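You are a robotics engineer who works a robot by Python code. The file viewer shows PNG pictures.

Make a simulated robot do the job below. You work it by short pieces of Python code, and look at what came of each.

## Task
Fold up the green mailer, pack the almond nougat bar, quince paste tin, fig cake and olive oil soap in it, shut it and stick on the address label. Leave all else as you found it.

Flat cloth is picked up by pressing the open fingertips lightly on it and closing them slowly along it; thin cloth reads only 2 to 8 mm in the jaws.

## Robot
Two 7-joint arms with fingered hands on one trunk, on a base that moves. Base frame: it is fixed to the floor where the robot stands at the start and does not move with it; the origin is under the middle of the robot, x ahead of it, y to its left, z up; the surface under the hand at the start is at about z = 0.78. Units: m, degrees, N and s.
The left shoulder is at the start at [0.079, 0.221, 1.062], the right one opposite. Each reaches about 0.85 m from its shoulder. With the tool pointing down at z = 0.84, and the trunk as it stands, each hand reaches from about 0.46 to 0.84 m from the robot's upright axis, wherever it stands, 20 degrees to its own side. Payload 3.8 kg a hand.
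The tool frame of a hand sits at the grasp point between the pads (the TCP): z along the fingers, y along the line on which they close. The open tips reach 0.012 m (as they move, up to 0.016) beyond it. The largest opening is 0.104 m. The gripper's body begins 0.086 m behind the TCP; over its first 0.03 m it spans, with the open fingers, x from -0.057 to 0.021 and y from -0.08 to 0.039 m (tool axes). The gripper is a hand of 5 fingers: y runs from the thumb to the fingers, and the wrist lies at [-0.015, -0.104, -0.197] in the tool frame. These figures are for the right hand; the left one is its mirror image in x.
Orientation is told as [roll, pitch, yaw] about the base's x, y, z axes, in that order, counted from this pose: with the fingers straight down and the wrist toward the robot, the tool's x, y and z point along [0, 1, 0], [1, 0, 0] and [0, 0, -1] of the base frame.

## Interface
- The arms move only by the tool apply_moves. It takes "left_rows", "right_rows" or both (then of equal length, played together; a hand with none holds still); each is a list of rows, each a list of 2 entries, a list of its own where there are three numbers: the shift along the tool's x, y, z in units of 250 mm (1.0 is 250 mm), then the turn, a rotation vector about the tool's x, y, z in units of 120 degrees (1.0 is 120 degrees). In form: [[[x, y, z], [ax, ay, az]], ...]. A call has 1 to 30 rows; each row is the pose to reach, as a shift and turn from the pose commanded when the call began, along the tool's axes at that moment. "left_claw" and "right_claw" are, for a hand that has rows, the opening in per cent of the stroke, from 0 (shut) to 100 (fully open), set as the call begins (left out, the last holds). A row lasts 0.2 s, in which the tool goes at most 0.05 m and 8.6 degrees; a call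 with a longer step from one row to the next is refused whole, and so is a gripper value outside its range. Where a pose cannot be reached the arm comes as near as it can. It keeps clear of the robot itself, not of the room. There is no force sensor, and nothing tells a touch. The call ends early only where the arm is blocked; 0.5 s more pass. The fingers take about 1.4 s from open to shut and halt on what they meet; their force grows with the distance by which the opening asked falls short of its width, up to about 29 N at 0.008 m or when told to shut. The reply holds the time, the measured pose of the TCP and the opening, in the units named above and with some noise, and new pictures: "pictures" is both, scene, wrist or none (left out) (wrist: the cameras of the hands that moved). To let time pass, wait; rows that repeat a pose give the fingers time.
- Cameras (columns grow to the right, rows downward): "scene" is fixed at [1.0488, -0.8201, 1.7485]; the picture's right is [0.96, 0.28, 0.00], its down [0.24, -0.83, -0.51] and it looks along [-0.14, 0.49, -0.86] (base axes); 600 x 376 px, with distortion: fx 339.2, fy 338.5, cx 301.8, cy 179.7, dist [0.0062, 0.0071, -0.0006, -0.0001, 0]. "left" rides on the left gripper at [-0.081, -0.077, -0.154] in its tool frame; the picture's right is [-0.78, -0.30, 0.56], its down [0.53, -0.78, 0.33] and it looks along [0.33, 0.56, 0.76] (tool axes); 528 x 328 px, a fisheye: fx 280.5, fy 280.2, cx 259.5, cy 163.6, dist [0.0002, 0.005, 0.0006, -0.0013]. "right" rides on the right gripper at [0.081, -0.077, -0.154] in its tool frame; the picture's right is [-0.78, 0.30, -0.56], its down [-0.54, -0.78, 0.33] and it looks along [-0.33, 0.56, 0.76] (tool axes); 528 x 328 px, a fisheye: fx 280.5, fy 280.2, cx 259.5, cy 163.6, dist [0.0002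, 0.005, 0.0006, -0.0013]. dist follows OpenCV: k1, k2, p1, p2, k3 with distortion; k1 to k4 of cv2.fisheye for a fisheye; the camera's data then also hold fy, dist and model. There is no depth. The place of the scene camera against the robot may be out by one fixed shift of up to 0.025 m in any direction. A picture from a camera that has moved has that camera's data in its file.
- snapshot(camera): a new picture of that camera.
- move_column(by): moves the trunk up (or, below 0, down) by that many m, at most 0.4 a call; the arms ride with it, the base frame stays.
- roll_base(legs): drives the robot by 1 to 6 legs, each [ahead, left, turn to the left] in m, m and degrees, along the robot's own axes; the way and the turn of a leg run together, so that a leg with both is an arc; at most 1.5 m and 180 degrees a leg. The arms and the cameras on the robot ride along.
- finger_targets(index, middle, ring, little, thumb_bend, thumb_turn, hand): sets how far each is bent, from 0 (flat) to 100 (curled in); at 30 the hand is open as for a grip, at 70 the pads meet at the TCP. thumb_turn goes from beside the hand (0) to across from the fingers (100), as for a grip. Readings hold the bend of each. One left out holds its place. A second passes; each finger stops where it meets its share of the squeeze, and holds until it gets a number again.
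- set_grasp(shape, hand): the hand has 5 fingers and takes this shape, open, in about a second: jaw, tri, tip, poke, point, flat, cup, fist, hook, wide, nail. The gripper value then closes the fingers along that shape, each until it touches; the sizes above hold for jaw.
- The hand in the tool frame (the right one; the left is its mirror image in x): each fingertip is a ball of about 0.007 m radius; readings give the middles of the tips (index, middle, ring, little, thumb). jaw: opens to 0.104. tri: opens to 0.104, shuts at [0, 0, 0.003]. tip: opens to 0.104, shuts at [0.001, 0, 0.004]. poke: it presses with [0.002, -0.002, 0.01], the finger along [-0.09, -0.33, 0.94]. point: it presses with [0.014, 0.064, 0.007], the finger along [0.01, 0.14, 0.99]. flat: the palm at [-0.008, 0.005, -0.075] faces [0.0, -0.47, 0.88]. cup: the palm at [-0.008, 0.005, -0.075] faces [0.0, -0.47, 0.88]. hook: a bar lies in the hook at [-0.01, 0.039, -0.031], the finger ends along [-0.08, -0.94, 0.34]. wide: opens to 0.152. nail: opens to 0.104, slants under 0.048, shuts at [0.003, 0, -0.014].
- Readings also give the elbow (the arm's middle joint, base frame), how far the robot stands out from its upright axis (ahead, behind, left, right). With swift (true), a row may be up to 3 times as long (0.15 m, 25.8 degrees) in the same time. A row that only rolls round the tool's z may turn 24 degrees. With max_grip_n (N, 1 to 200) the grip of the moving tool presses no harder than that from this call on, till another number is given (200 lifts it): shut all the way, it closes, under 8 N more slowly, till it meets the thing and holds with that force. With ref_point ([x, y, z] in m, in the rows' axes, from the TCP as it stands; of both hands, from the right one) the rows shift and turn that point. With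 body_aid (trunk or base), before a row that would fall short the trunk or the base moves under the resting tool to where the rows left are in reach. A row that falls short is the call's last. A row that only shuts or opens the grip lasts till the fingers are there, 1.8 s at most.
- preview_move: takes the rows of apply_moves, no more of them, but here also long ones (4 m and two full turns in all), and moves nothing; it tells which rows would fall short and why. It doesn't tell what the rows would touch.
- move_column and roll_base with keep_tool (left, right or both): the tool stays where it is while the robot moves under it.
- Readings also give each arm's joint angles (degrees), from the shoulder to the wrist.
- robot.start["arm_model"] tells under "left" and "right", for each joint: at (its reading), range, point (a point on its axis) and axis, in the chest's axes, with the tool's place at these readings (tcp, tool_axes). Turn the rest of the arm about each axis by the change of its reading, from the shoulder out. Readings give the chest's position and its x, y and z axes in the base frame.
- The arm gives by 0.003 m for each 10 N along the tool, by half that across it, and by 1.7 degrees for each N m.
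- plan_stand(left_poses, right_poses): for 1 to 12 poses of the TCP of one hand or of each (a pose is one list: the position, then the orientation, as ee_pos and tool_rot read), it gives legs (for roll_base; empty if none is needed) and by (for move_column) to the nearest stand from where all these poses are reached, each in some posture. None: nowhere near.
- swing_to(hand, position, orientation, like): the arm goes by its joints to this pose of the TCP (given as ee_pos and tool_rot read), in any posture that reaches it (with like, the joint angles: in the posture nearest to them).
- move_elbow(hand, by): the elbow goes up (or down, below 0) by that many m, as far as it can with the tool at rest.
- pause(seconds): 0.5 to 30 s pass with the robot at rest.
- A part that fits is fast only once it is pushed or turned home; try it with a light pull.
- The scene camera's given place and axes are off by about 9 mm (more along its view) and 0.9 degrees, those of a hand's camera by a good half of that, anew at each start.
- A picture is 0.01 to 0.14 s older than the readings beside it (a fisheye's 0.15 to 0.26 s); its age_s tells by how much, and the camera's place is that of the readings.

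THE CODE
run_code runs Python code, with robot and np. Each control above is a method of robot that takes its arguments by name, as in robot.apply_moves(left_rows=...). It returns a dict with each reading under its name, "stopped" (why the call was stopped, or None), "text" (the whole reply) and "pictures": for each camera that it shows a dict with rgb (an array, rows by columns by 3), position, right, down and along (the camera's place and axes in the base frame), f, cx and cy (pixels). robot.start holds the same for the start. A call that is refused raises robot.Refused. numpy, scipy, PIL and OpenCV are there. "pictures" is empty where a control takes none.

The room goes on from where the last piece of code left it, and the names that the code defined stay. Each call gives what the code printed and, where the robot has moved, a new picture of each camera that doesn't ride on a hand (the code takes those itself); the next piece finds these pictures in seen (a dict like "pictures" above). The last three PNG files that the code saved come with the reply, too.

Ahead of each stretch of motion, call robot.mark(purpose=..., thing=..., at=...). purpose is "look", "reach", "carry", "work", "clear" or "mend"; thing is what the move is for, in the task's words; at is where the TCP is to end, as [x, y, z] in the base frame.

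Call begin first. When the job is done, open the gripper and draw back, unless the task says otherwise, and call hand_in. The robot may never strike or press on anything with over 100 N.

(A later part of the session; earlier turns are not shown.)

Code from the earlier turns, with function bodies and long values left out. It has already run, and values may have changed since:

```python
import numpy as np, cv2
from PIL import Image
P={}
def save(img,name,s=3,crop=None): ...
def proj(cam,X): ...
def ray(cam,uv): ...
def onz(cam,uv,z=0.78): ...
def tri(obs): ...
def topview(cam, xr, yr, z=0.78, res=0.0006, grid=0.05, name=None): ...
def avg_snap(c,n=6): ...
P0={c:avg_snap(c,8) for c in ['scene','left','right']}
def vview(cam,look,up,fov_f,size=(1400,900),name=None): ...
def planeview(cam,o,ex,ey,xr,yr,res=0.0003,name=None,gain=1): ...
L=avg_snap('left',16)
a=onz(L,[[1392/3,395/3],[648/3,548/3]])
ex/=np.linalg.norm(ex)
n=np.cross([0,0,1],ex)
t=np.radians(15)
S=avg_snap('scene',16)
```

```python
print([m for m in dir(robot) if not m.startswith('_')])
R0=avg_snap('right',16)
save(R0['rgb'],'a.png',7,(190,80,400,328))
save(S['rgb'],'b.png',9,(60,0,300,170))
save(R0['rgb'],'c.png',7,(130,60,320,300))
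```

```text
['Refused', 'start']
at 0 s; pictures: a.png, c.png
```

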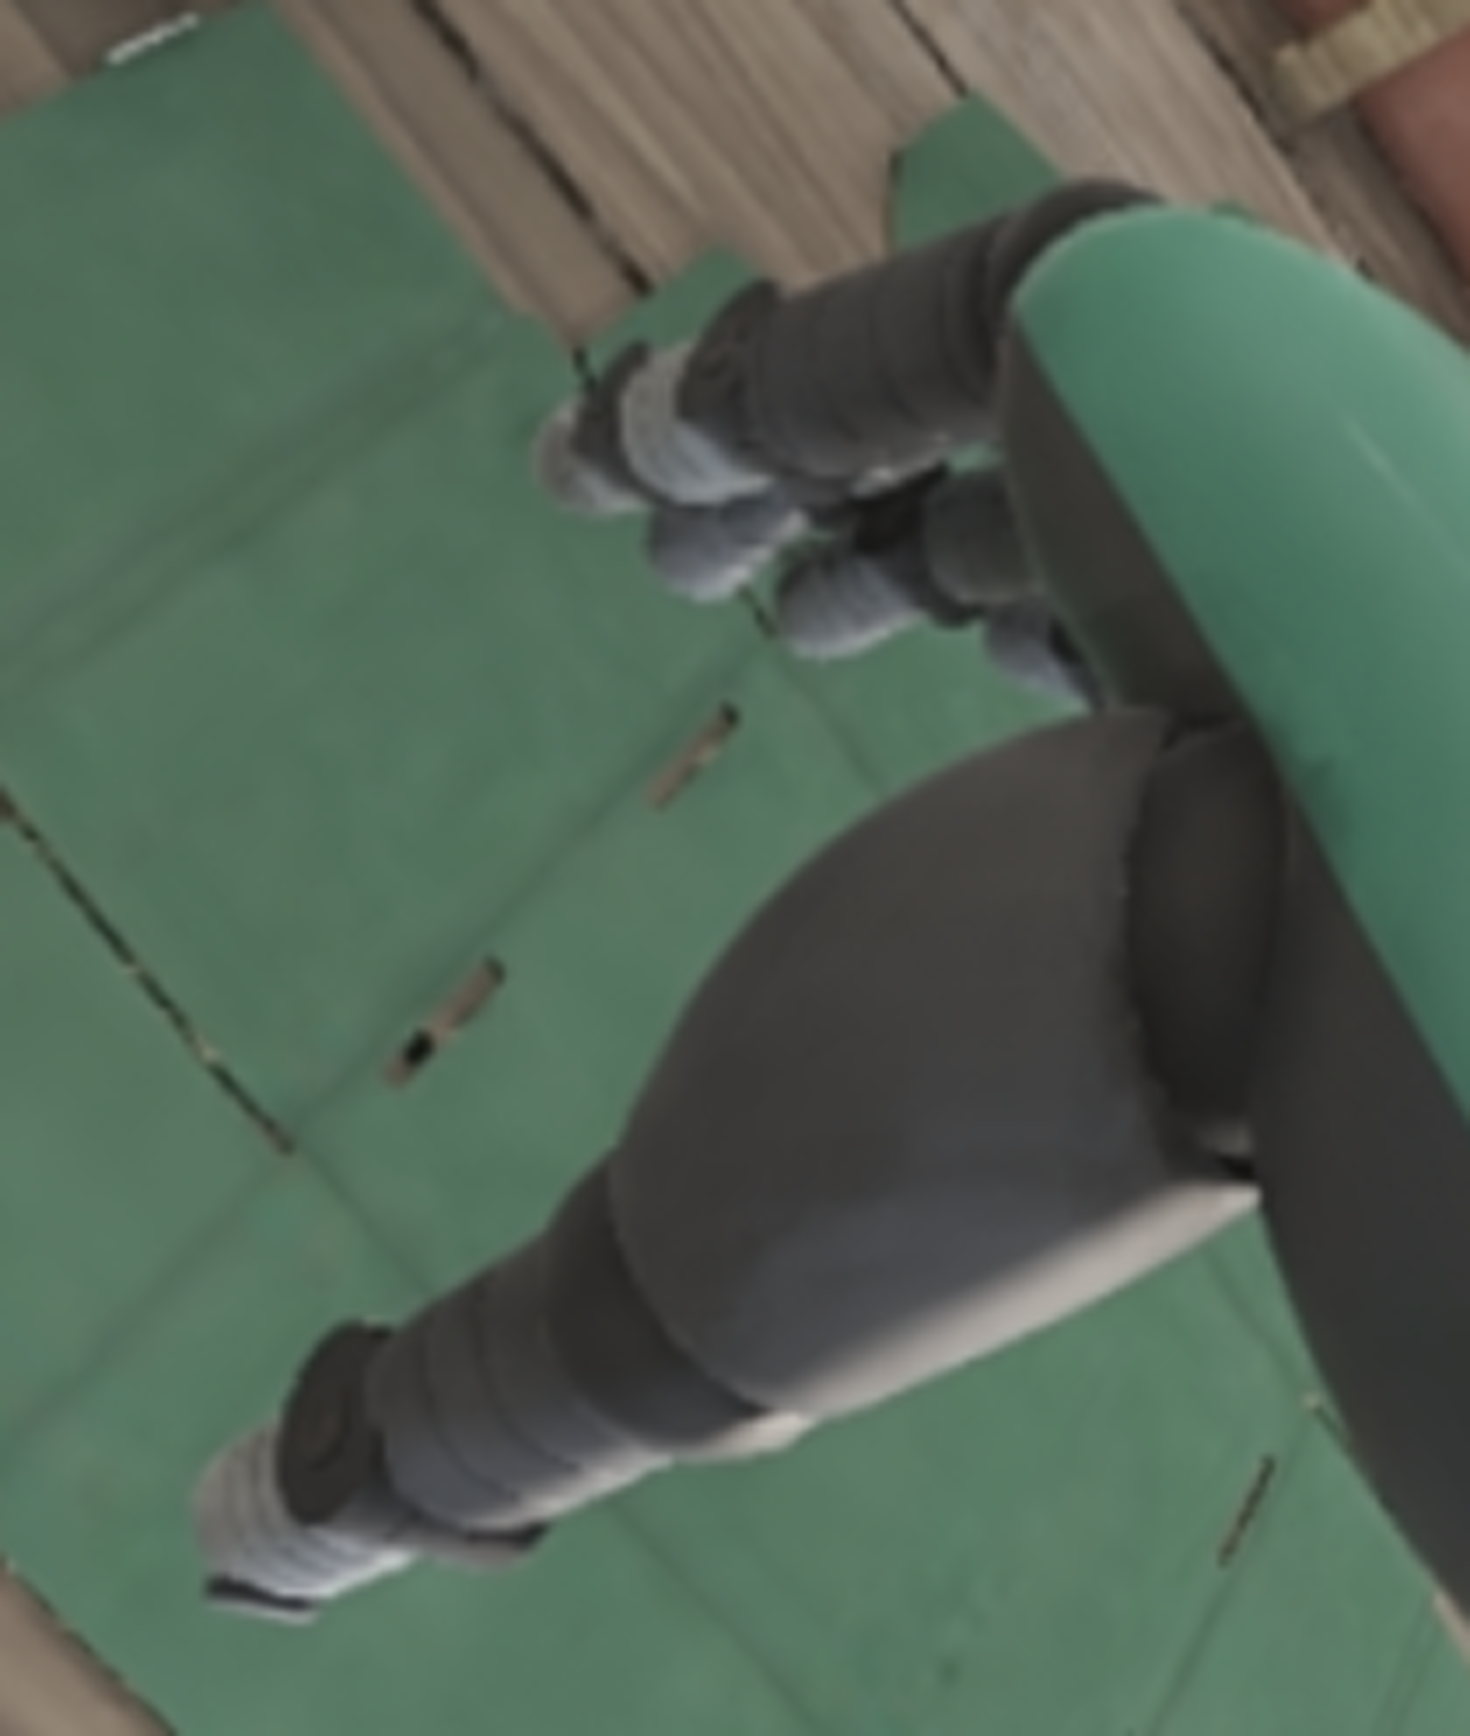

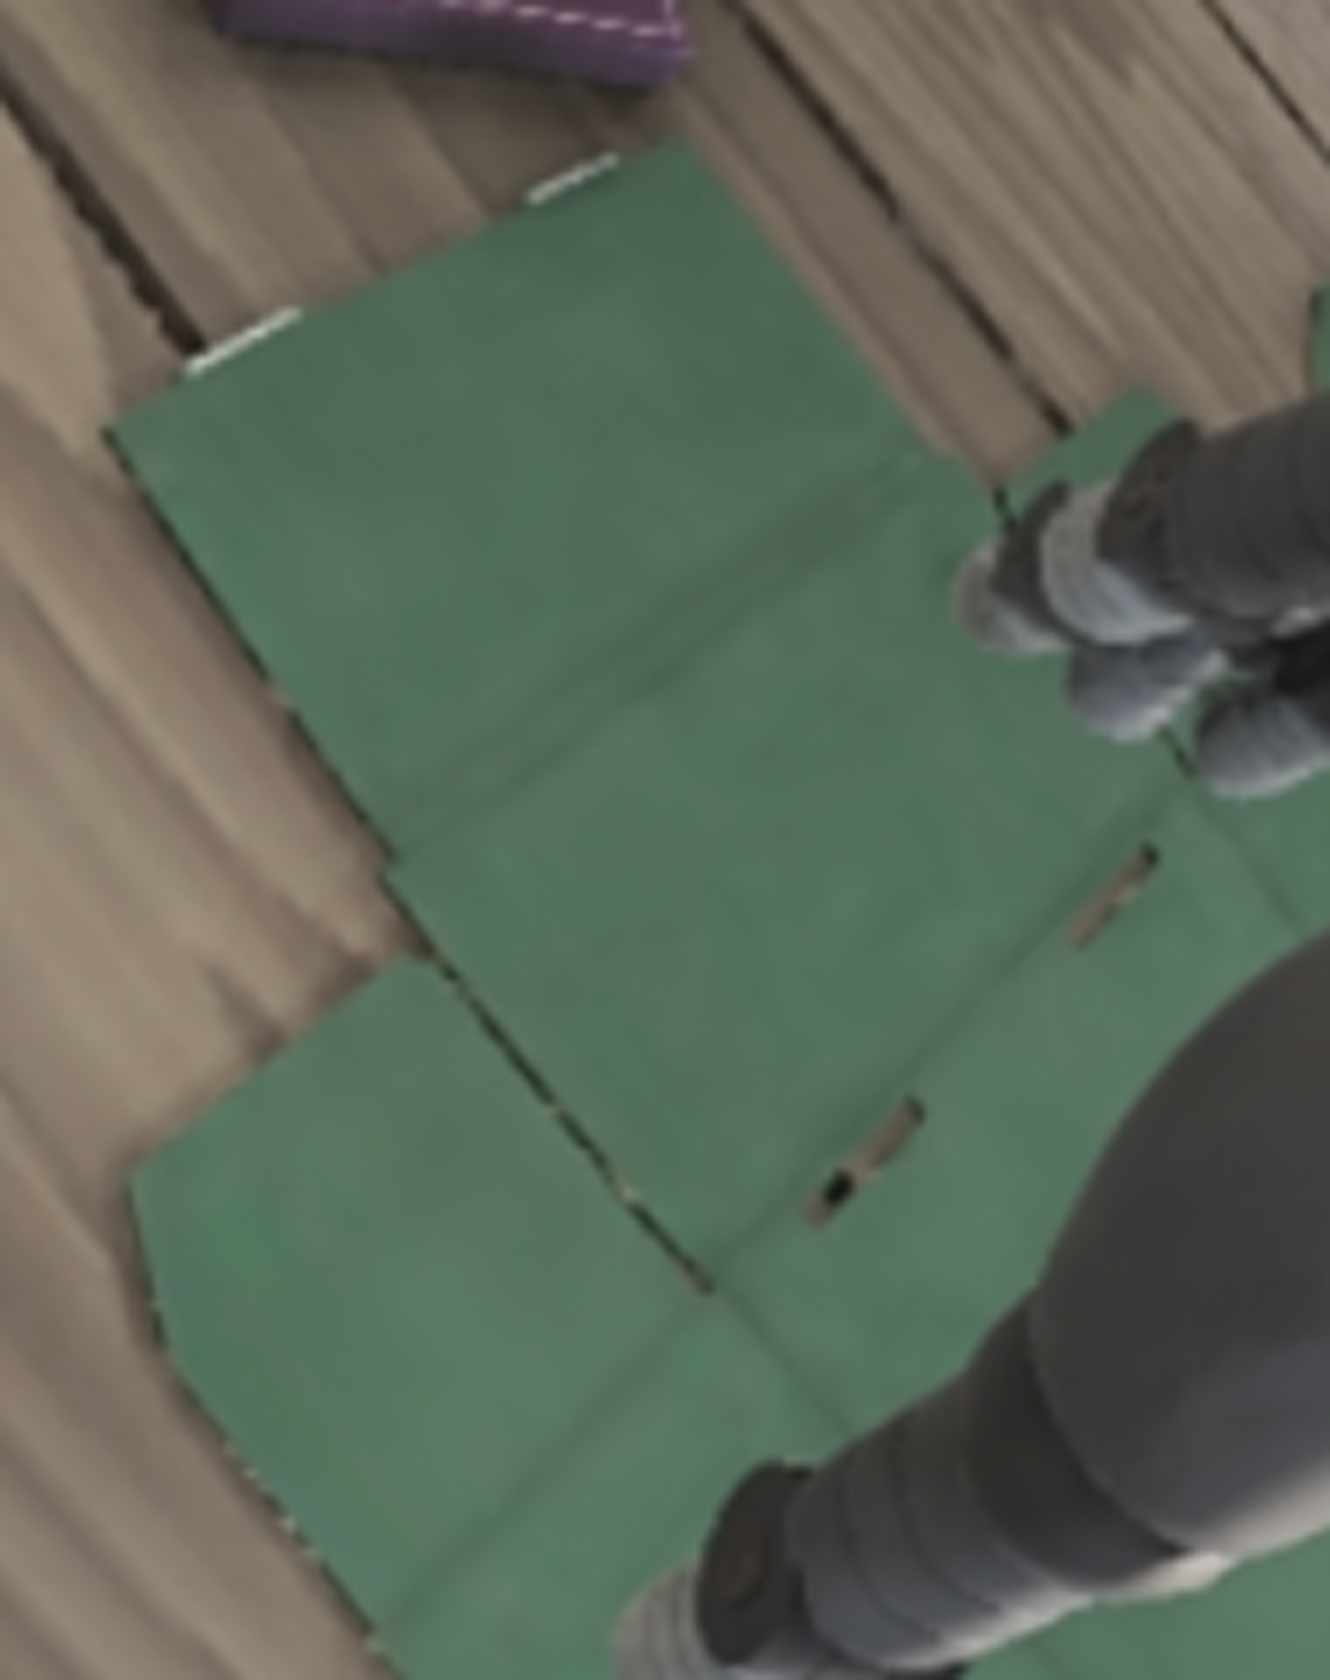

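```python
from scipy.spatial.transform import Rotation as Rot
from scipy.optimize import least_squares
R00=np.array([[0,1,0],[1,0,0],[0,0,-1]],float).T
def rpy2R(rpy): return Rot.from_euler('xyz',rpy,degrees=True).as_matrix()@R00
def R2rpy(R): return Rot.from_matrix(R@R00.T).as_euler('xyz',degrees=True)
AM=robot.start['arm_model']
def fk(h,q,full=False):
    m=AM[h];R=np.eye(3);t=np.zeros(3);pts=[];axs=[]
    for i in range(7):
        p=np.array(m['point'][i]);a=np.array(m['axis'][i]);a=a/np.linalg.norm(a)
        pts.append(R@p+t);axs.append(R@a)
        th=np.radians(q[i]-m['at'][i]);K=np.array([[0,-a[2],a[1]],[a[2],0,-a[0]],[-a[1],a[0],0]])
        Ri=np.eye(3)+np.sin(th)*K+(1-np.cos(th))*K@K
        t=t+R@(p-Ri@p);R=R@Ri
    P=R@np.array(m['tcp'])+t;Rt=R@np.array(m['tool_axes']).T
    return (P,Rt,np.array(pts),np.array(axs)) if full else (P,Rt)
def ik(h,P,R,q0,chest,it=60,margin=3):
    cp,cR=chest
    P=cR.T@(np.array(P)-cp);R=cR.T@R
    rg=np.array(AM[h]['range']);lo=rg[:,0]+margin;hi=rg[:,1]-margin
    q=np.clip(np.array(q0,float),lo,hi)
    for k in range(it):
        p,Rt,pts,axs=fk(h,q,True)
        e=np.r_[P-p,0.2*Rot.from_matrix(R@Rt.T).as_rotvec()]
        if np.linalg.norm(e)<2e-4: break
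        J=np.r_[np.cross(axs,p-pts).T,0.2*axs.T]
        w=np.ones(7)
        for _ in range(3):
            Jw=J*w; dq=w*(Jw.T@np.linalg.solve(Jw@Jw.T+1e-4*np.eye(6),e))
            bad=((q<=lo+1e-6)&(dq<0))|((q>=hi-1e-6)&(dq>0))
            if not bad.any():break
            w[bad]=0
        dq=np.degrees(dq);dq*=min(1,20/max(1e-9,np.abs(dq).max()))
        q=np.clip(q+dq,lo,hi)
    return q,np.linalg.norm(e[:3]),np.degrees(np.linalg.norm(e[3:])/0.2)
st=robot.start
def chest_of(r): return np.array(r['chest position']),np.array(r['chest axes']).T
ch=chest_of(st)
for h in ['left','right']:
    p,R,pts,axs=fk(h,st[h+'_joint angles'],True);print(ch[1]@p+ch[0],R2rpy(ch[1]@R),(pts@ch[1].T+ch[0]).round(3))
th=np.radians(-24.5);U=np.array([np.cos(th),np.sin(th),0]);V=np.array([-np.sin(th),np.cos(th),0]);Z=np.array([0,0,1.])
def uv(X): X=np.atleast_2d(X);return np.c_[X@U,X@V,X[:,2]].round(4)
for nm,px in dict(tab_fr=(52,827),tab_fl=(930,133),tab_r2=(278,1127),post_r=(925,903),post_m=(1135,650),fig=(783,480),quince=(770,292),noug=(1020,380),soap=(1063,503),st_fr=(762,352),st_br=(872,435),st_bl=(1080,243),disp1=(1137,398),disp2=(1190,422),planter=(815,1127)).items():
    print(nm,uv(onz(S,np.array(px)/3-1/3)))
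print('edge right cam',uv(onz(R0,np.array([[0,335],[205,690],[440,980]])/3-1/3)))
print('edge left cam',uv(onz(L,np.array([[730,742],[1100,715],[1580,630]])/3-1/3)))
save(S['rgb'],'b.png',6,(0,0,300,200))
```

```text
[0.57503783 0.15761412 0.98940639] [-0.02936152 -0.00345044  0.07399674] [[0.079 0.152 1.063]
 [0.079 0.221 1.063]
 [0.147 0.255 1.018]
 [0.323 0.321 0.933]
 [0.389 0.279 1.008]
 [0.471 0.172 1.187]
 [0.504 0.173 1.143]]
[ 0.48467345 -0.33685365  0.91764254] [ 0.01009677  0.05610732 -0.07502533] [[ 0.079 -0.152  1.063]
 [ 0.079 -0.221  1.063]
 [ 0.074 -0.306  1.082]
 [ 0.09  -0.507  1.129]
 [ 0.194 -0.473  1.129]
 [ 0.38  -0.352  1.115]
 [ 0.413 -0.352  1.071]]
tab_fr [[ 0.5163 -0.6384  0.78  ]]
tab_fl [[0.499  0.6667 0.78  ]]
tab_r2 [[ 0.8953 -0.6368  0.78  ]]
post_r [[ 1.1848 -0.1576  0.78  ]]
post_m [[1.1874 0.1779 0.78  ]]
fig [[0.7609 0.0926 0.78  ]]
quince [[0.5434 0.2922 0.78  ]]
noug [[0.8773 0.3867 0.78  ]]
soap [[1.0229 0.2764 0.78  ]]
st_fr [[0.6071 0.2134 0.78  ]]
st_br [[0.7957 0.2069 0.78  ]]
st_bl [[0.795  0.6258 0.78  ]]
disp1 [[1.0012 0.4564 0.78  ]]
disp2 [[1.0694 0.4672 0.78  ]]
planter [[ 1.2301 -0.3517  0.78  ]]
edge right cam [[ 0.4726  0.1273  0.78  ]
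 [ 0.4798 -0.023   0.78  ]
 [ 0.4808 -0.1438  0.78  ]]
edge left cam [[0.4542 0.5534 0.78  ]
 [0.4608 0.3555 0.78  ]
 [0.4674 0.1415 0.78  ]]
at 0 s; pictures: b.png
```

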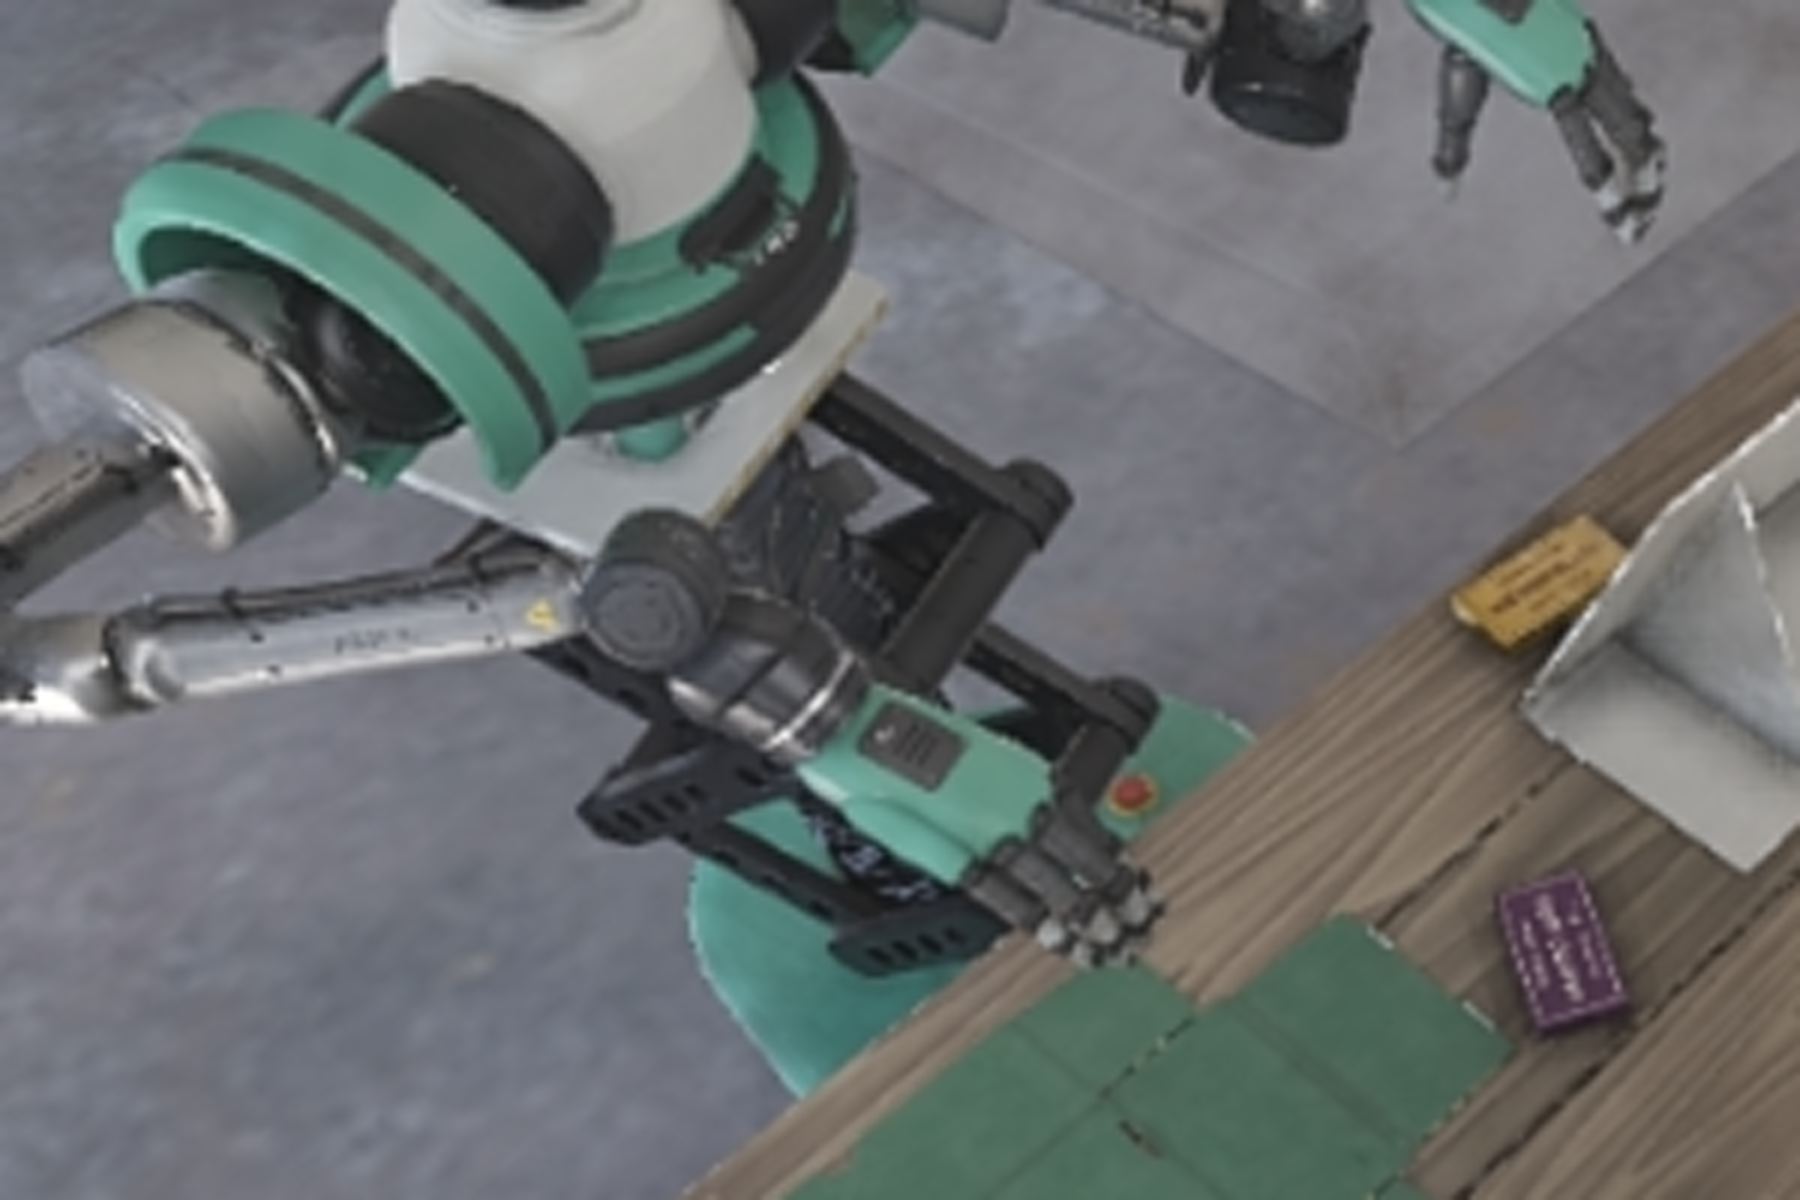

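```python
def pose(r,h): return np.array(r[h+'_ee_pos']),rpy2R(r[h+'_tool_rot'])
def tips(r,h):
    p,R=pose(r,h);return p+np.array(r[h+'_fingertips'])@R.T
def state(n=6):
    rs=[robot.snapshot(camera='scene') for i in range(n)]
    return rs
r=robot.snapshot(camera='right');print(r.keys());print(r['text'])
def draw(cam,pts,s,crop,name=None,rad=0.007,im=None,col=(255,0,0)):
    x0,y0,x1,y1=crop
    if im is None: im=cv2.resize(cam['rgb'][y0:y1,x0:x1],None,fx=s,fy=s,interpolation=cv2.INTER_CUBIC)
    for X,p in zip(np.atleast_2d(pts),proj(cam,pts)):
        d=np.linalg.norm(X-cam['position'])
        c=((p-[x0,y0]+0.5)*s-0.5)
        cv2.circle(im,tuple(int(v) for v in c.round()),max(2,int(rad/d*cam['f']*s)),col,1,cv2.LINE_AA)
    if name: Image.fromarray(im).save(name)
    return im
draw(R0,tips(st,'right'),6,(190,80,400,328),'a.png')
draw(L,tips(st,'left'),6,(150,80,360,328),'b.png')
i1=draw(S,tips(st,'right'),14,(150,120,210,170));i2=draw(S,tips(st,'left'),14,(225,0,285,50))
Image.fromarray(np.hstack([i1,i2])).save('c.png')
```

```text
dict_keys(['stopped', 'text', 'taken', 'pictures'])
taken
at 0 s; pictures: a.png, b.png, c.png
```

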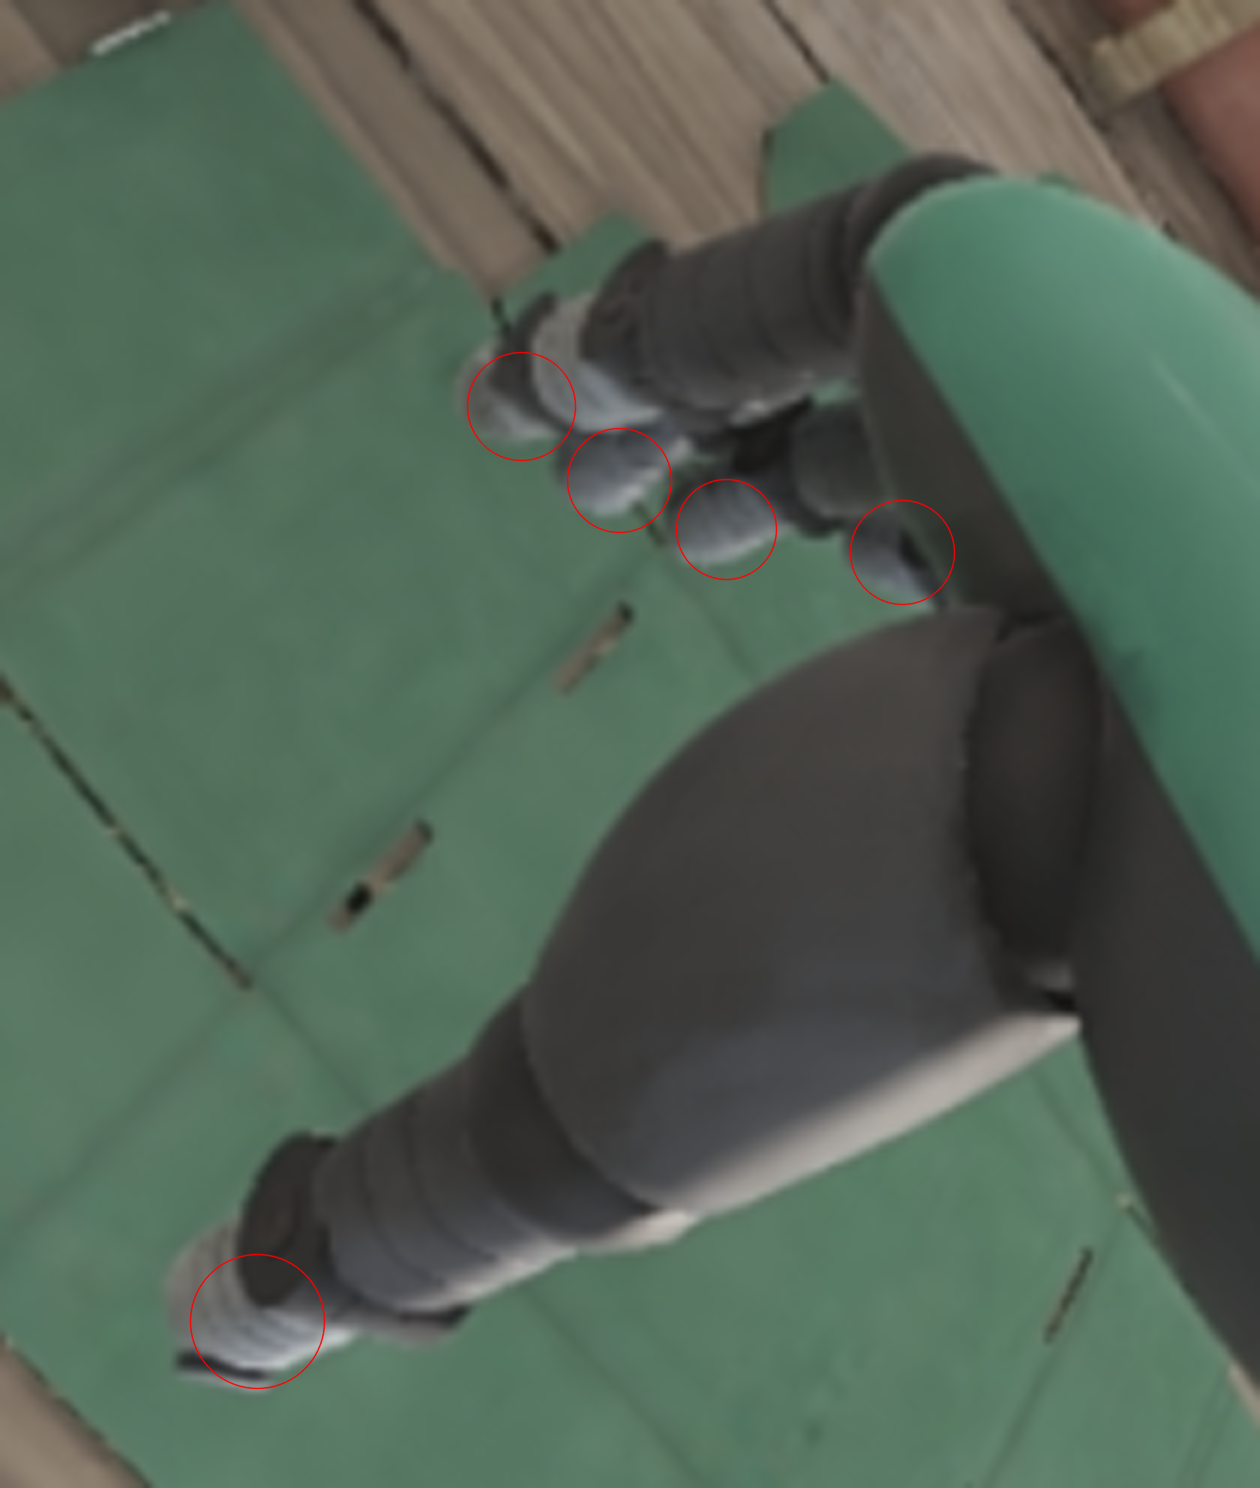

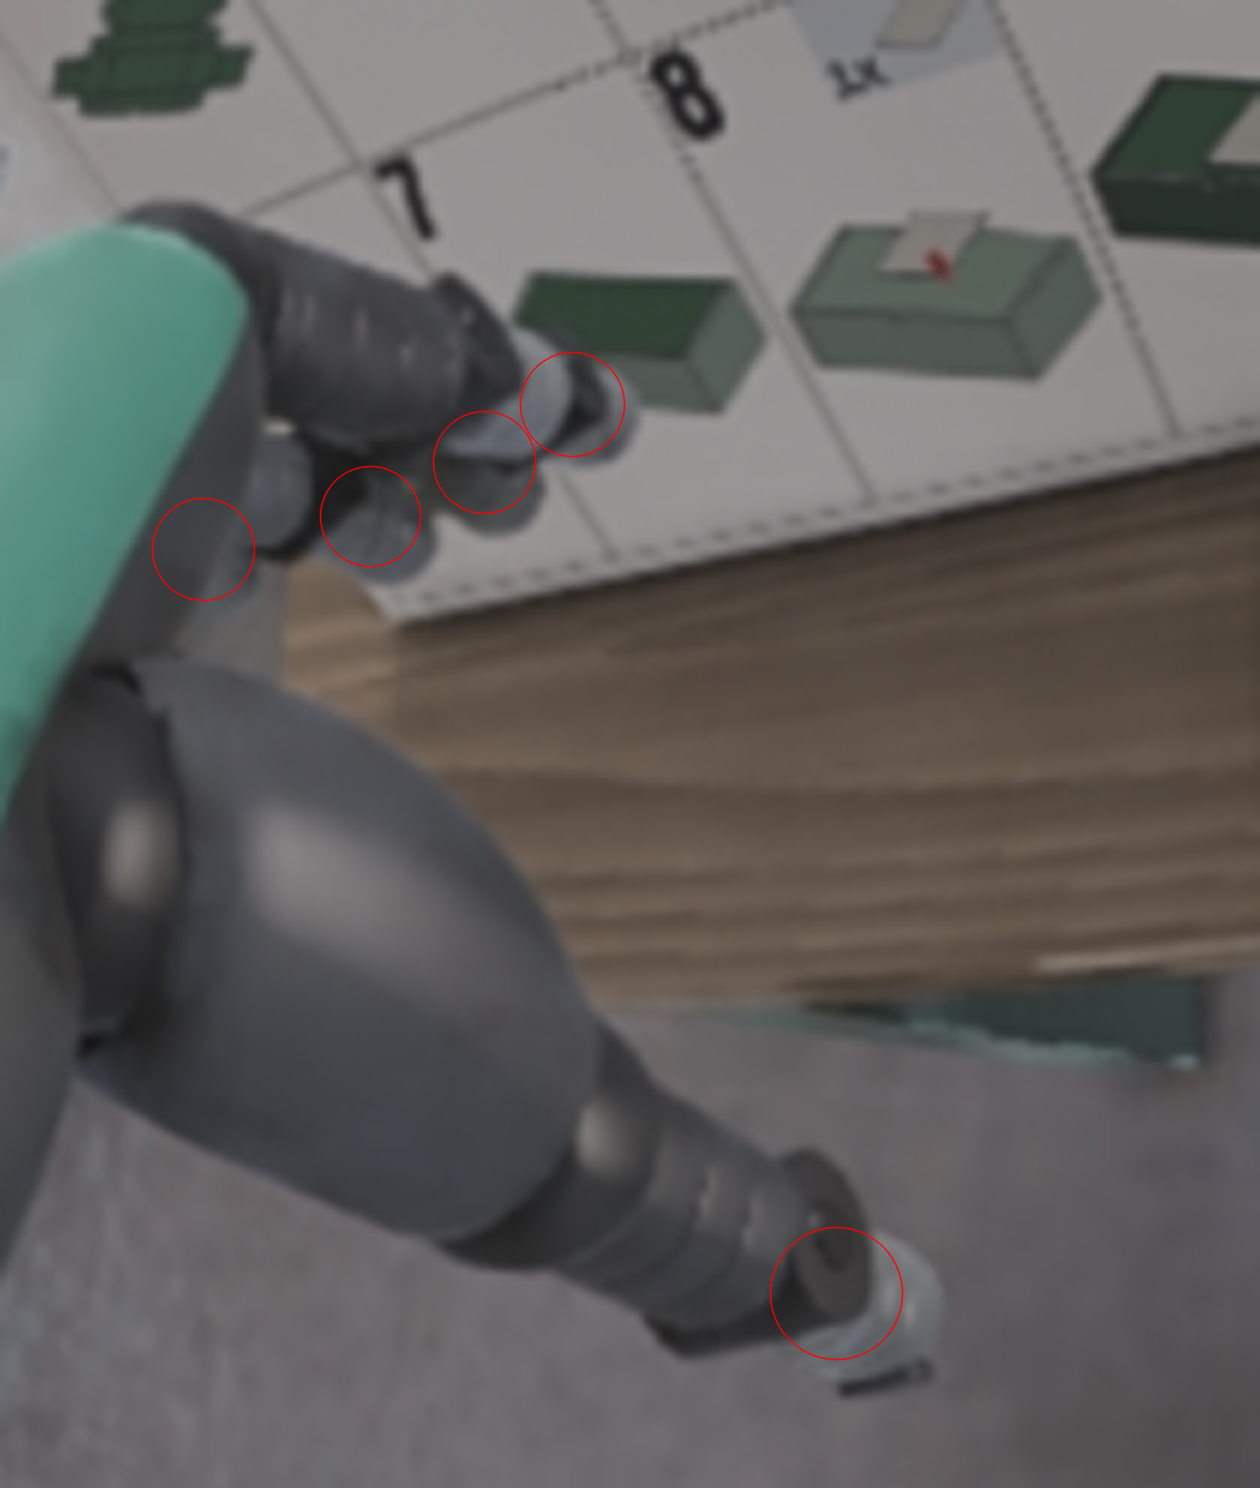

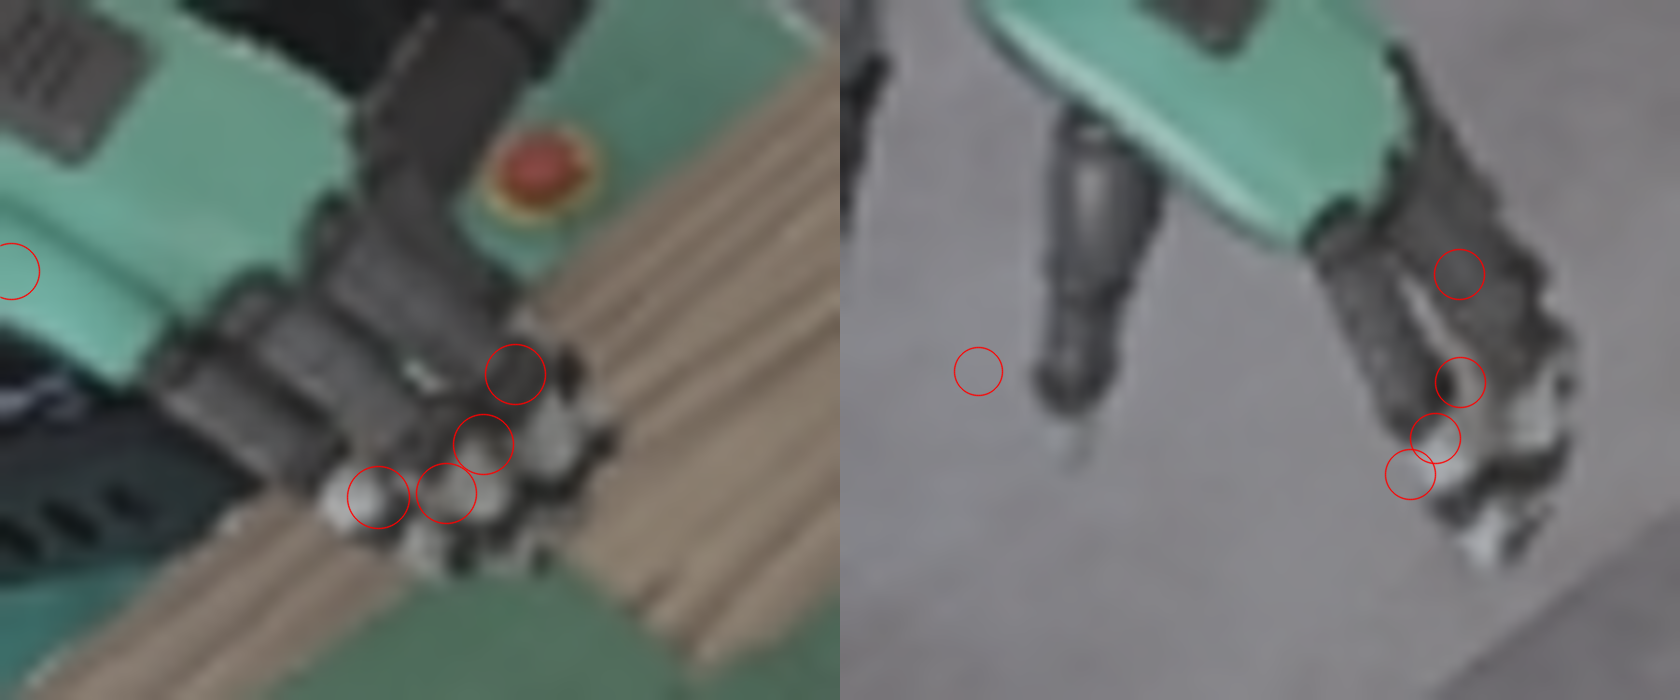

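```python
CAL={'scene':np.zeros(6),'left':np.zeros(6),'right':np.zeros(6)};ZT=[0.78]
def fix(cam,c=None):
    if 'raw' in cam: cam=cam['raw']
    c=CAL[cam['name']] if c is None else c
    R=np.array([cam['right'],cam['down'],cam['along']]).T
    u_,_,vt=np.linalg.svd(R);R=u_@vt
    q=dict(cam);q['raw']=cam
    q['position']=cam['position']+R@c[:3]
    R=R@Rot.from_rotvec(c[3:]).as_matrix()
    q['right'],q['down'],q['along']=R.T
    return q
S['name']='scene';R0['name']='right';L['name']='left'
def shot(c,n=6):
    q=avg_snap(c,n);q['name']=c;return fix(q)
def gray(im): return cv2.cvtColor(im,cv2.COLOR_RGB2GRAY).astype(np.float32)
def match(A,B,xr,yr,res=0.001,win=30,srch=25,step=30,thr=0.8,blurA=0,blurB=0):
    A=fix(A);B=fix(B)
    ia=topview(A,xr,yr,ZT[0],res,0);ib=topview(B,xr,yr,ZT[0],res,0)
    def prep(im):
        g=gray(im);m=(im.sum(2)>0)
        g=cv2.GaussianBlur(g,(0,0),1.5);return g-cv2.GaussianBlur(g,(0,0),10),m
    (ga,ma),(gb,mb)=prep(ia),prep(ib);out=[]
    H,W=ga.shape;m=win+srch
    for r in range(m,H-m,step):
        for c in range(m,W-m,step):
            if not(ma[r-win-8:r+win+8,c-win-8:c+win+8].all() and mb[r-m:r+m,c-m:c+m].all()):continue
            T=ga[r-win:r+win,c-win:c+win]
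            gx,gy=np.gradient(T);ev=np.linalg.eigvalsh([[np.mean(gx*gx),np.mean(gx*gy)],[np.mean(gx*gy),np.mean(gy*gy)]])
            if ev[0]<0.03 or ev[0]/ev[1]<0.05:continue
            M=cv2.matchTemplate(gb[r-m:r+m,c-m:c+m],T,cv2.TM_CCOEFF_NORMED)
            _,mx,_,(x,y)=cv2.minMaxLoc(M)
            if mx<thr or not(0<x<2*srch and 0<y<2*srch):continue
            sub=M[y-1:y+2,x-1:x+2];g=np.array([sub[1,2]-sub[1,0],sub[2,1]-sub[0,1]])/2
            Hs=np.array([[sub[1,2]+sub[1,0]-2*sub[1,1],(sub[2,2]+sub[0,0]-sub[0,2]-sub[2,0])/4],[0,sub[2,1]+sub[0,1]-2*sub[1,1]]]);Hs[1,0]=Hs[0,1]
            d=np.clip(-np.linalg.solve(Hs,g),-1,1)
            Xa=[xr[1]-(r-.5)*res,yr[1]-(c-.5)*res,ZT[0]];Xb=[xr[1]-(r-.5+y+d[1]-srch)*res,yr[1]-(c-.5+x+d[0]-srch)*res,ZT[0]]
            out.append((proj(A,Xa)[0],proj(B,Xb)[0],Xa))
    return out
def ontable(X,mask_stand=True):
    u,v,_=uv(np.array(X))[0]
    return 0.51<u<1.12 and -0.6<v<0.15 and np.hypot(u-0.74,v-0.085)>0.09
TIPOBS=[]
tr=tips(st,'right');tl=tips(st,'left')
for i,p in enumerate([(510,392),(607,467),(720,517),(893,545),(237,1303)]): TIPOBS.append((R0,tr[i],(np.array(p)+.5)/6-.5+[190,80],1.2))
for i,p in zip([0,1,2,4],[(588,412),(494,484),(386,532),(875,1305)]): TIPOBS.append((L,tl[i],(np.array(p)+.5)/6-.5+[150,80],1.2))
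for i,p in zip([4,0],[(230,440),(647,537)]): TIPOBS.append((S,tl[i],(np.array(p)+.5)/14-.5+[225,0],1.0))
PAIRS=[]
m=[x for x in match(R0,S,(0.3,1.1),(-0.8,0.1),thr=0.7,step=20) if ontable(x[2])];print(len(m))
PAIRS.append((R0,S,np.array([x[0] for x in m]),np.array([x[1] for x in m])))
FREE=[] # (cams, pixels) of free 3D points
ZOBS=[(0.78,0.01)]
def solve(verbose=True):
    def res(x):
        C={'scene':x[:6],'left':x[6:12],'right':x[12:18]};z=x[18];o=[]
        o+=list(x[:3]/0.02)+list(x[3:6]/0.012)
        for k in (6,12): o+=list(x[k:k+3]/0.004)+list(x[k+3:k+6]/0.007)
        for zz,s in ZOBS:o.append((z-zz)/s)
        for cam,X,p,s in TIPOBS: o+=list((proj(fix(cam,C[cam['name']]),X)[0]-p)/s)
        for A,B,pa,pb in PAIRS:
            d=(onz(fix(A,C[A['name']]),pa,z)-onz(fix(B,C[B['name']]),pb,z))[:,:2]
            o+=list(d.ravel()/0.001*min(1,np.sqrt(15/len(pa))))
        for ob in FREE:
            X,e=tri([(fix(c,C[c['name']]),np.array(p)) for c,p in ob])
            for c,p in ob:o+=list((proj(fix(c,C[c['name']]),X)[0]-p)/0.8)
        return np.array(o)
    x0=np.r_[CAL['scene'],CAL['left'],CAL['right'],ZT[0]]
    s=least_squares(res,x0,loss='soft_l1',x_scale=0.01)
    x=s.x;CAL.update(scene=x[:6],left=x[6:12],right=x[12:18]);ZT[0]=x[18]
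    sd=np.sqrt(np.diag(np.linalg.inv(s.jac.T@s.jac)))
    if verbose:
        print('x mm/mrad',(x*1000).round(1));print('sd',(sd*1000).round(1))
        for A,B,pa,pb in PAIRS:
            d=(onz(fix(A),pa,ZT[0])-onz(fix(B),pb,ZT[0]))[:,:2];print(A['name'],B['name'],len(pa),'med mm',np.median(np.linalg.norm(d,axis=1)).round(4)*1000,np.median(d,0).round(4)*1000)
        print([tuple((proj(fix(c),X)[0]-p).round(1).tolist()) for c,X,p,s in TIPOBS])
solve()
print('edge scene',uv(onz(fix(S),np.array([[52,827],[930,133]])/3-1/3,ZT[0])))
print('edge right cam',uv(onz(fix(R0),np.array([[0,335],[205,690],[440,980]])/3-1/3,ZT[0])))
print('edge left cam',uv(onz(fix(L),np.array([[730,742],[1100,715],[1580,630]])/3-1/3,ZT[0])))
```

```text
135
x mm/mrad [ 1.200e+00 -1.300e+01  9.500e+00  6.400e+00 -1.680e+01 -1.200e+01
 -2.800e+00 -1.200e+00  7.000e-01  2.100e+00  2.000e+00  8.300e+00
  6.000e-01  2.700e+00  1.400e+00  5.800e+00  5.200e+00  9.700e+00
  7.901e+02]
sd [11.3  7.5 10.1  5.7  8.3  6.1  1.6  1.6  1.9  6.9  6.8  9.6  1.1  1.2
  2.1  4.3  4.4  5.3  3.8]
right scene 135 med mm 1.8 [0.  0.2]
[(-0.5, 0.2), (-0.1, 0.0), (-0.9, -0.1), (-0.1, -1.4), (1.9, 2.1), (0.1, 0.8), (1.0, -1.4), (0.1, -0.3), (-1.2, 0.3), (0.5, -0.1), (1.4, 0.5)]
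edge scene [[ 0.5056 -0.6395  0.7901]
 [ 0.4642  0.6601  0.7901]]
edge right cam [[ 0.4761  0.1199  0.7901]
 [ 0.4822 -0.0252  0.7901]
 [ 0.4824 -0.141   0.7901]]
edge left cam [[0.4558 0.5496 0.7901]
 [0.4606 0.3562 0.7901]
 [0.4654 0.1474 0.7901]]
at 0 s; pictures: none, as the robot has not moved
```

```python
rng=np.random.default_rng(0)
def bestik(h,P,R,chest,n=8):
    rg=np.array(AM[h]['range']);best=None
    for i in range(n):
        q0=[30,60,-10,100,70,-50,40] if i==0 else rng.uniform(rg[:,0]*.7,rg[:,1]*.7)
        q,ep,er=ik(h,P,R,q0,chest,40)
        if ep<0.002 and er<1:
            return q
    return None
# robot-frame poses for right hand, box centre at d
for dz in (0,0.12):
  for d in (0.5,0.56,0.62):
    chest=(ch[0]+[0,0,dz],ch[1]);row=[]
    for nm,P_,rpy in [('front',(d-.13,-.03,.80),(0,-35,0)),('frontv',(d-.13,-.03,.80),(0,0,0)),('hold',(d+.03,0.0,.79),(0,0,30)),('side',(d,-.26,.8),(-35,0,0)),('side90',(d,-.26,.8),(0,-35,90)),('roll',(d,-.11,.83),(0,0,90)),('rollin',(d,-.08,.85),(0,30,90)),('back',(d+.14,-.17,.8),(0,-35,90)),('backv',(d+.16,-.14,.8),(0,20,0)),('backr',(d+.16,-.14,.8),(0,0,150)),('lid',(d+.08,0,1.05),(0,-30,0))]:
        q=bestik('right',P_,rpy2R(rpy),chest)
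        row.append(nm+(':ok' if q is not None else ':--'))
    print(dz,d,' '.join(row))
```

```text
0 0.5 front:-- frontv:ok hold:ok side:ok side90:ok roll:ok rollin:ok back:ok backv:ok backr:-- lid:ok
0 0.56 front:ok frontv:ok hold:ok side:ok side90:ok roll:ok rollin:ok back:-- backv:ok backr:-- lid:ok
0 0.62 front:ok frontv:ok hold:ok side:ok side90:ok roll:ok rollin:ok back:-- backv:-- backr:-- lid:ok
0.12 0.5 front:ok frontv:ok hold:ok side:ok side90:ok roll:ok rollin:ok back:-- backv:ok backr:-- lid:ok
0.12 0.56 front:ok frontv:ok hold:ok side:ok side90:ok roll:ok rollin:ok back:-- backv:-- backr:-- lid:ok
0.12 0.62 front:ok frontv:ok hold:ok side:ok side90:-- roll:ok rollin:ok back:-- backv:-- backr:-- lid:ok
at 0 s; pictures: none, as the robot has not moved
```

```python
Sf=fix(S)
def sym(p1,p2):
    f=lambda x:np.r_[proj(Sf,[x[0],x[1],x[2]])[0]-np.array(p1)/6,proj(Sf,[x[0],-x[1],x[2]])[0]-np.array(p2)/6]
    s=least_squares(f,[0.2,0.1,0.6]);return s.x.round(3),s.fun.round(1)
print('upper knee',sym((1035,490),(610,815)))
print('lower knee',sym((1125,705),(860,950)))
print('platform',sym((885,300),(645,585)))
# stand top corner
for z in (1.05,1.08,1.1): print(z,uv(onz(Sf,np.array([[1080,57],[868,232]])/3,z)))
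print(uv(tri([(Sf,np.array([1080,57])/3),(fix(L),np.array([360,130])/3)])[0]))
# blank corners
for nm,px in dict(FL=(745,253),FR=(367,568),BL=(938,425),BR=(562,772)).items():
    print(nm,uv(onz(Sf,(np.array(px)+.5)/6-.5+[60,140],ZT[0])))
def twist(goal,start=(0,0,0)):
    # leg [ahead,left,turn] for an arc from start to goal (x,y,deg)
    a=np.radians(start[2]);d=np.array([[np.cos(a),np.sin(a)],[-np.sin(a),np.cos(a)]])@(np.array(goal[:2])-start[:2])
    w=np.radians(goal[2]-start[2])
    if abs(w)<1e-6:return [float(d[0]),float(d[1]),0.]
    A=np.array([[np.sin(w),-(1-np.cos(w))],[1-np.cos(w),np.sin(w)]])/w
    v=np.linalg.solve(A,d);return [float(v[0]),float(v[1]),float(np.degrees(w))]
g=0.12*U-0.25*V;leg=twist((g[0],g[1],-24.5));print(leg)
for t in np.linspace(0.01,1,11):
    w=np.radians(leg[2])*t;A=np.array([[np.sin(w),-(1-np.cos(w))],[1-np.cos(w),np.sin(w)]])/w
    p=A@np.array(leg[:2])*t;Rz=np.array([[np.cos(w),-np.sin(w)],[np.sin(w),np.cos(w)]])
    print(uv(np.r_[p+Rz@[0.65,0.21],0.98]))
```

```text
upper knee (array([0.015, 0.216, 0.613]), array([-10.4,  -7.7,   9. ,   6.8]))
lower knee (array([0.075, 0.161, 0.414]), array([-6.4, -4.2,  5.9,  3.8]))
platform (array([0.07 , 0.142, 0.818]), array([-0.3, -0.2,  0.2,  0.2]))
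1.05 [[0.7296 0.6065 1.05  ]
 [0.7407 0.2477 1.05  ]]
1.08 [[0.7535 0.5676 1.08  ]
 [0.7641 0.2242 1.08  ]]
1.1 [[0.7694 0.5416 1.1   ]
 [0.7797 0.2085 1.1   ]]
[[0.7217 0.6195 1.043 ]]
FL [[ 0.6103 -0.1374  0.7901]]
FR [[ 0.6157 -0.3783  0.7901]]
BL [[ 0.7694 -0.1361  0.7901]]
BR [[ 0.7752 -0.375   0.7901]]
[0.06471522907881014, -0.271835376298351, -24.5]
[[0.5081 0.4563 0.98  ]]
[[0.5434 0.4122 0.98  ]]
[[0.5769 0.3666 0.98  ]]
[[0.6084 0.3197 0.98  ]]
[[0.638  0.2715 0.98  ]]
[[0.6654 0.222  0.98  ]]
[[0.6907 0.1715 0.98  ]]
[[0.7139 0.1199 0.98  ]]
[[0.7348 0.0674 0.98  ]]
[[0.7536 0.0141 0.98  ]]
[[ 0.77 -0.04  0.98]]
at 0 s; pictures: none, as the robot has not moved
```

```python
g1=0.035*U-0.17*V;g2=0.14*U-0.257*V
legs=[twist((g1[0],g1[1],-20)),twist((g2[0],g2[1],-23.3),(g1[0],g1[1],-20))]
cB=0.693*U-0.257*V
robot.mark(purpose='reach',thing='green mailer',at=[float(cB[0]),float(cB[1]),0.95])
r=robot.roll_base(legs=legs);print(r['text']);LAST=r
S1=shot('scene');R1=shot('right');L1=shot('left')
save(R1['rgb'],'a.png',3);save(L1['rgb'],'b.png',3)
```

```text
time_s: 3.1
left_ee_pos: [0.6135, -0.3721, 0.9898]
left_tool_rot: [0.1, 0.1, -22.6]
left_grip_width: 0.1036
left_shape: jaw
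left_bend: [30.0, 30.0, 30.0, 30.0, 30.0, 97.0]
left_fingertips: [[-0.0053, 0.0583, 0.0037], [0.0104, 0.0596, 0.0041], [0.0281, 0.0605, 0.0], [0.0428, 0.0568, -0.0193], [0.0, -0.0592, 0.0016]]
left_joint angles: [70.3, 22.3, -24.0, 107.9, 30.5, -114.7, 31.6]
left_elbow: [0.4438, -0.1236, 0.9322]
right_ee_pos: [0.3404, -0.7928, 0.9168]
right_tool_rot: [0.0, 0.1, -22.6]
right_grip_width: 0.1038
right_shape: jaw
right_bend: [30.0, 30.0, 30.0, 30.0, 30.0, 97.0]
right_fingertips: [[0.0065, 0.0578, 0.0028], [-0.0116, 0.0587, 0.0041], [-0.0278, 0.0594, -0.0001], [-0.0431, 0.058, -0.0193], [0.0002, -0.0594, 0.0016]]
right_joint angles: [30.4, 103.1, -11.8, 126.8, 79.8, -56.5, 40.9]
right_elbow: [-0.0871, -0.7993, 1.1279]
trunk travel left (down, up): [-0.15, 0.306]
robot x, y, heading: [0.0258, -0.2938, -22.7]
stands out: [0.652, 0.377, 0.392, 0.582]
chest position: [0.0594, -0.3124, 1.0725]
chest axes: [[0.8957, -0.372, -0.2436], [0.3838, 0.9234, 0.0009], [0.2246, -0.0943, 0.9699]]
at 3 s; pictures: scene, a.png, b.png
```

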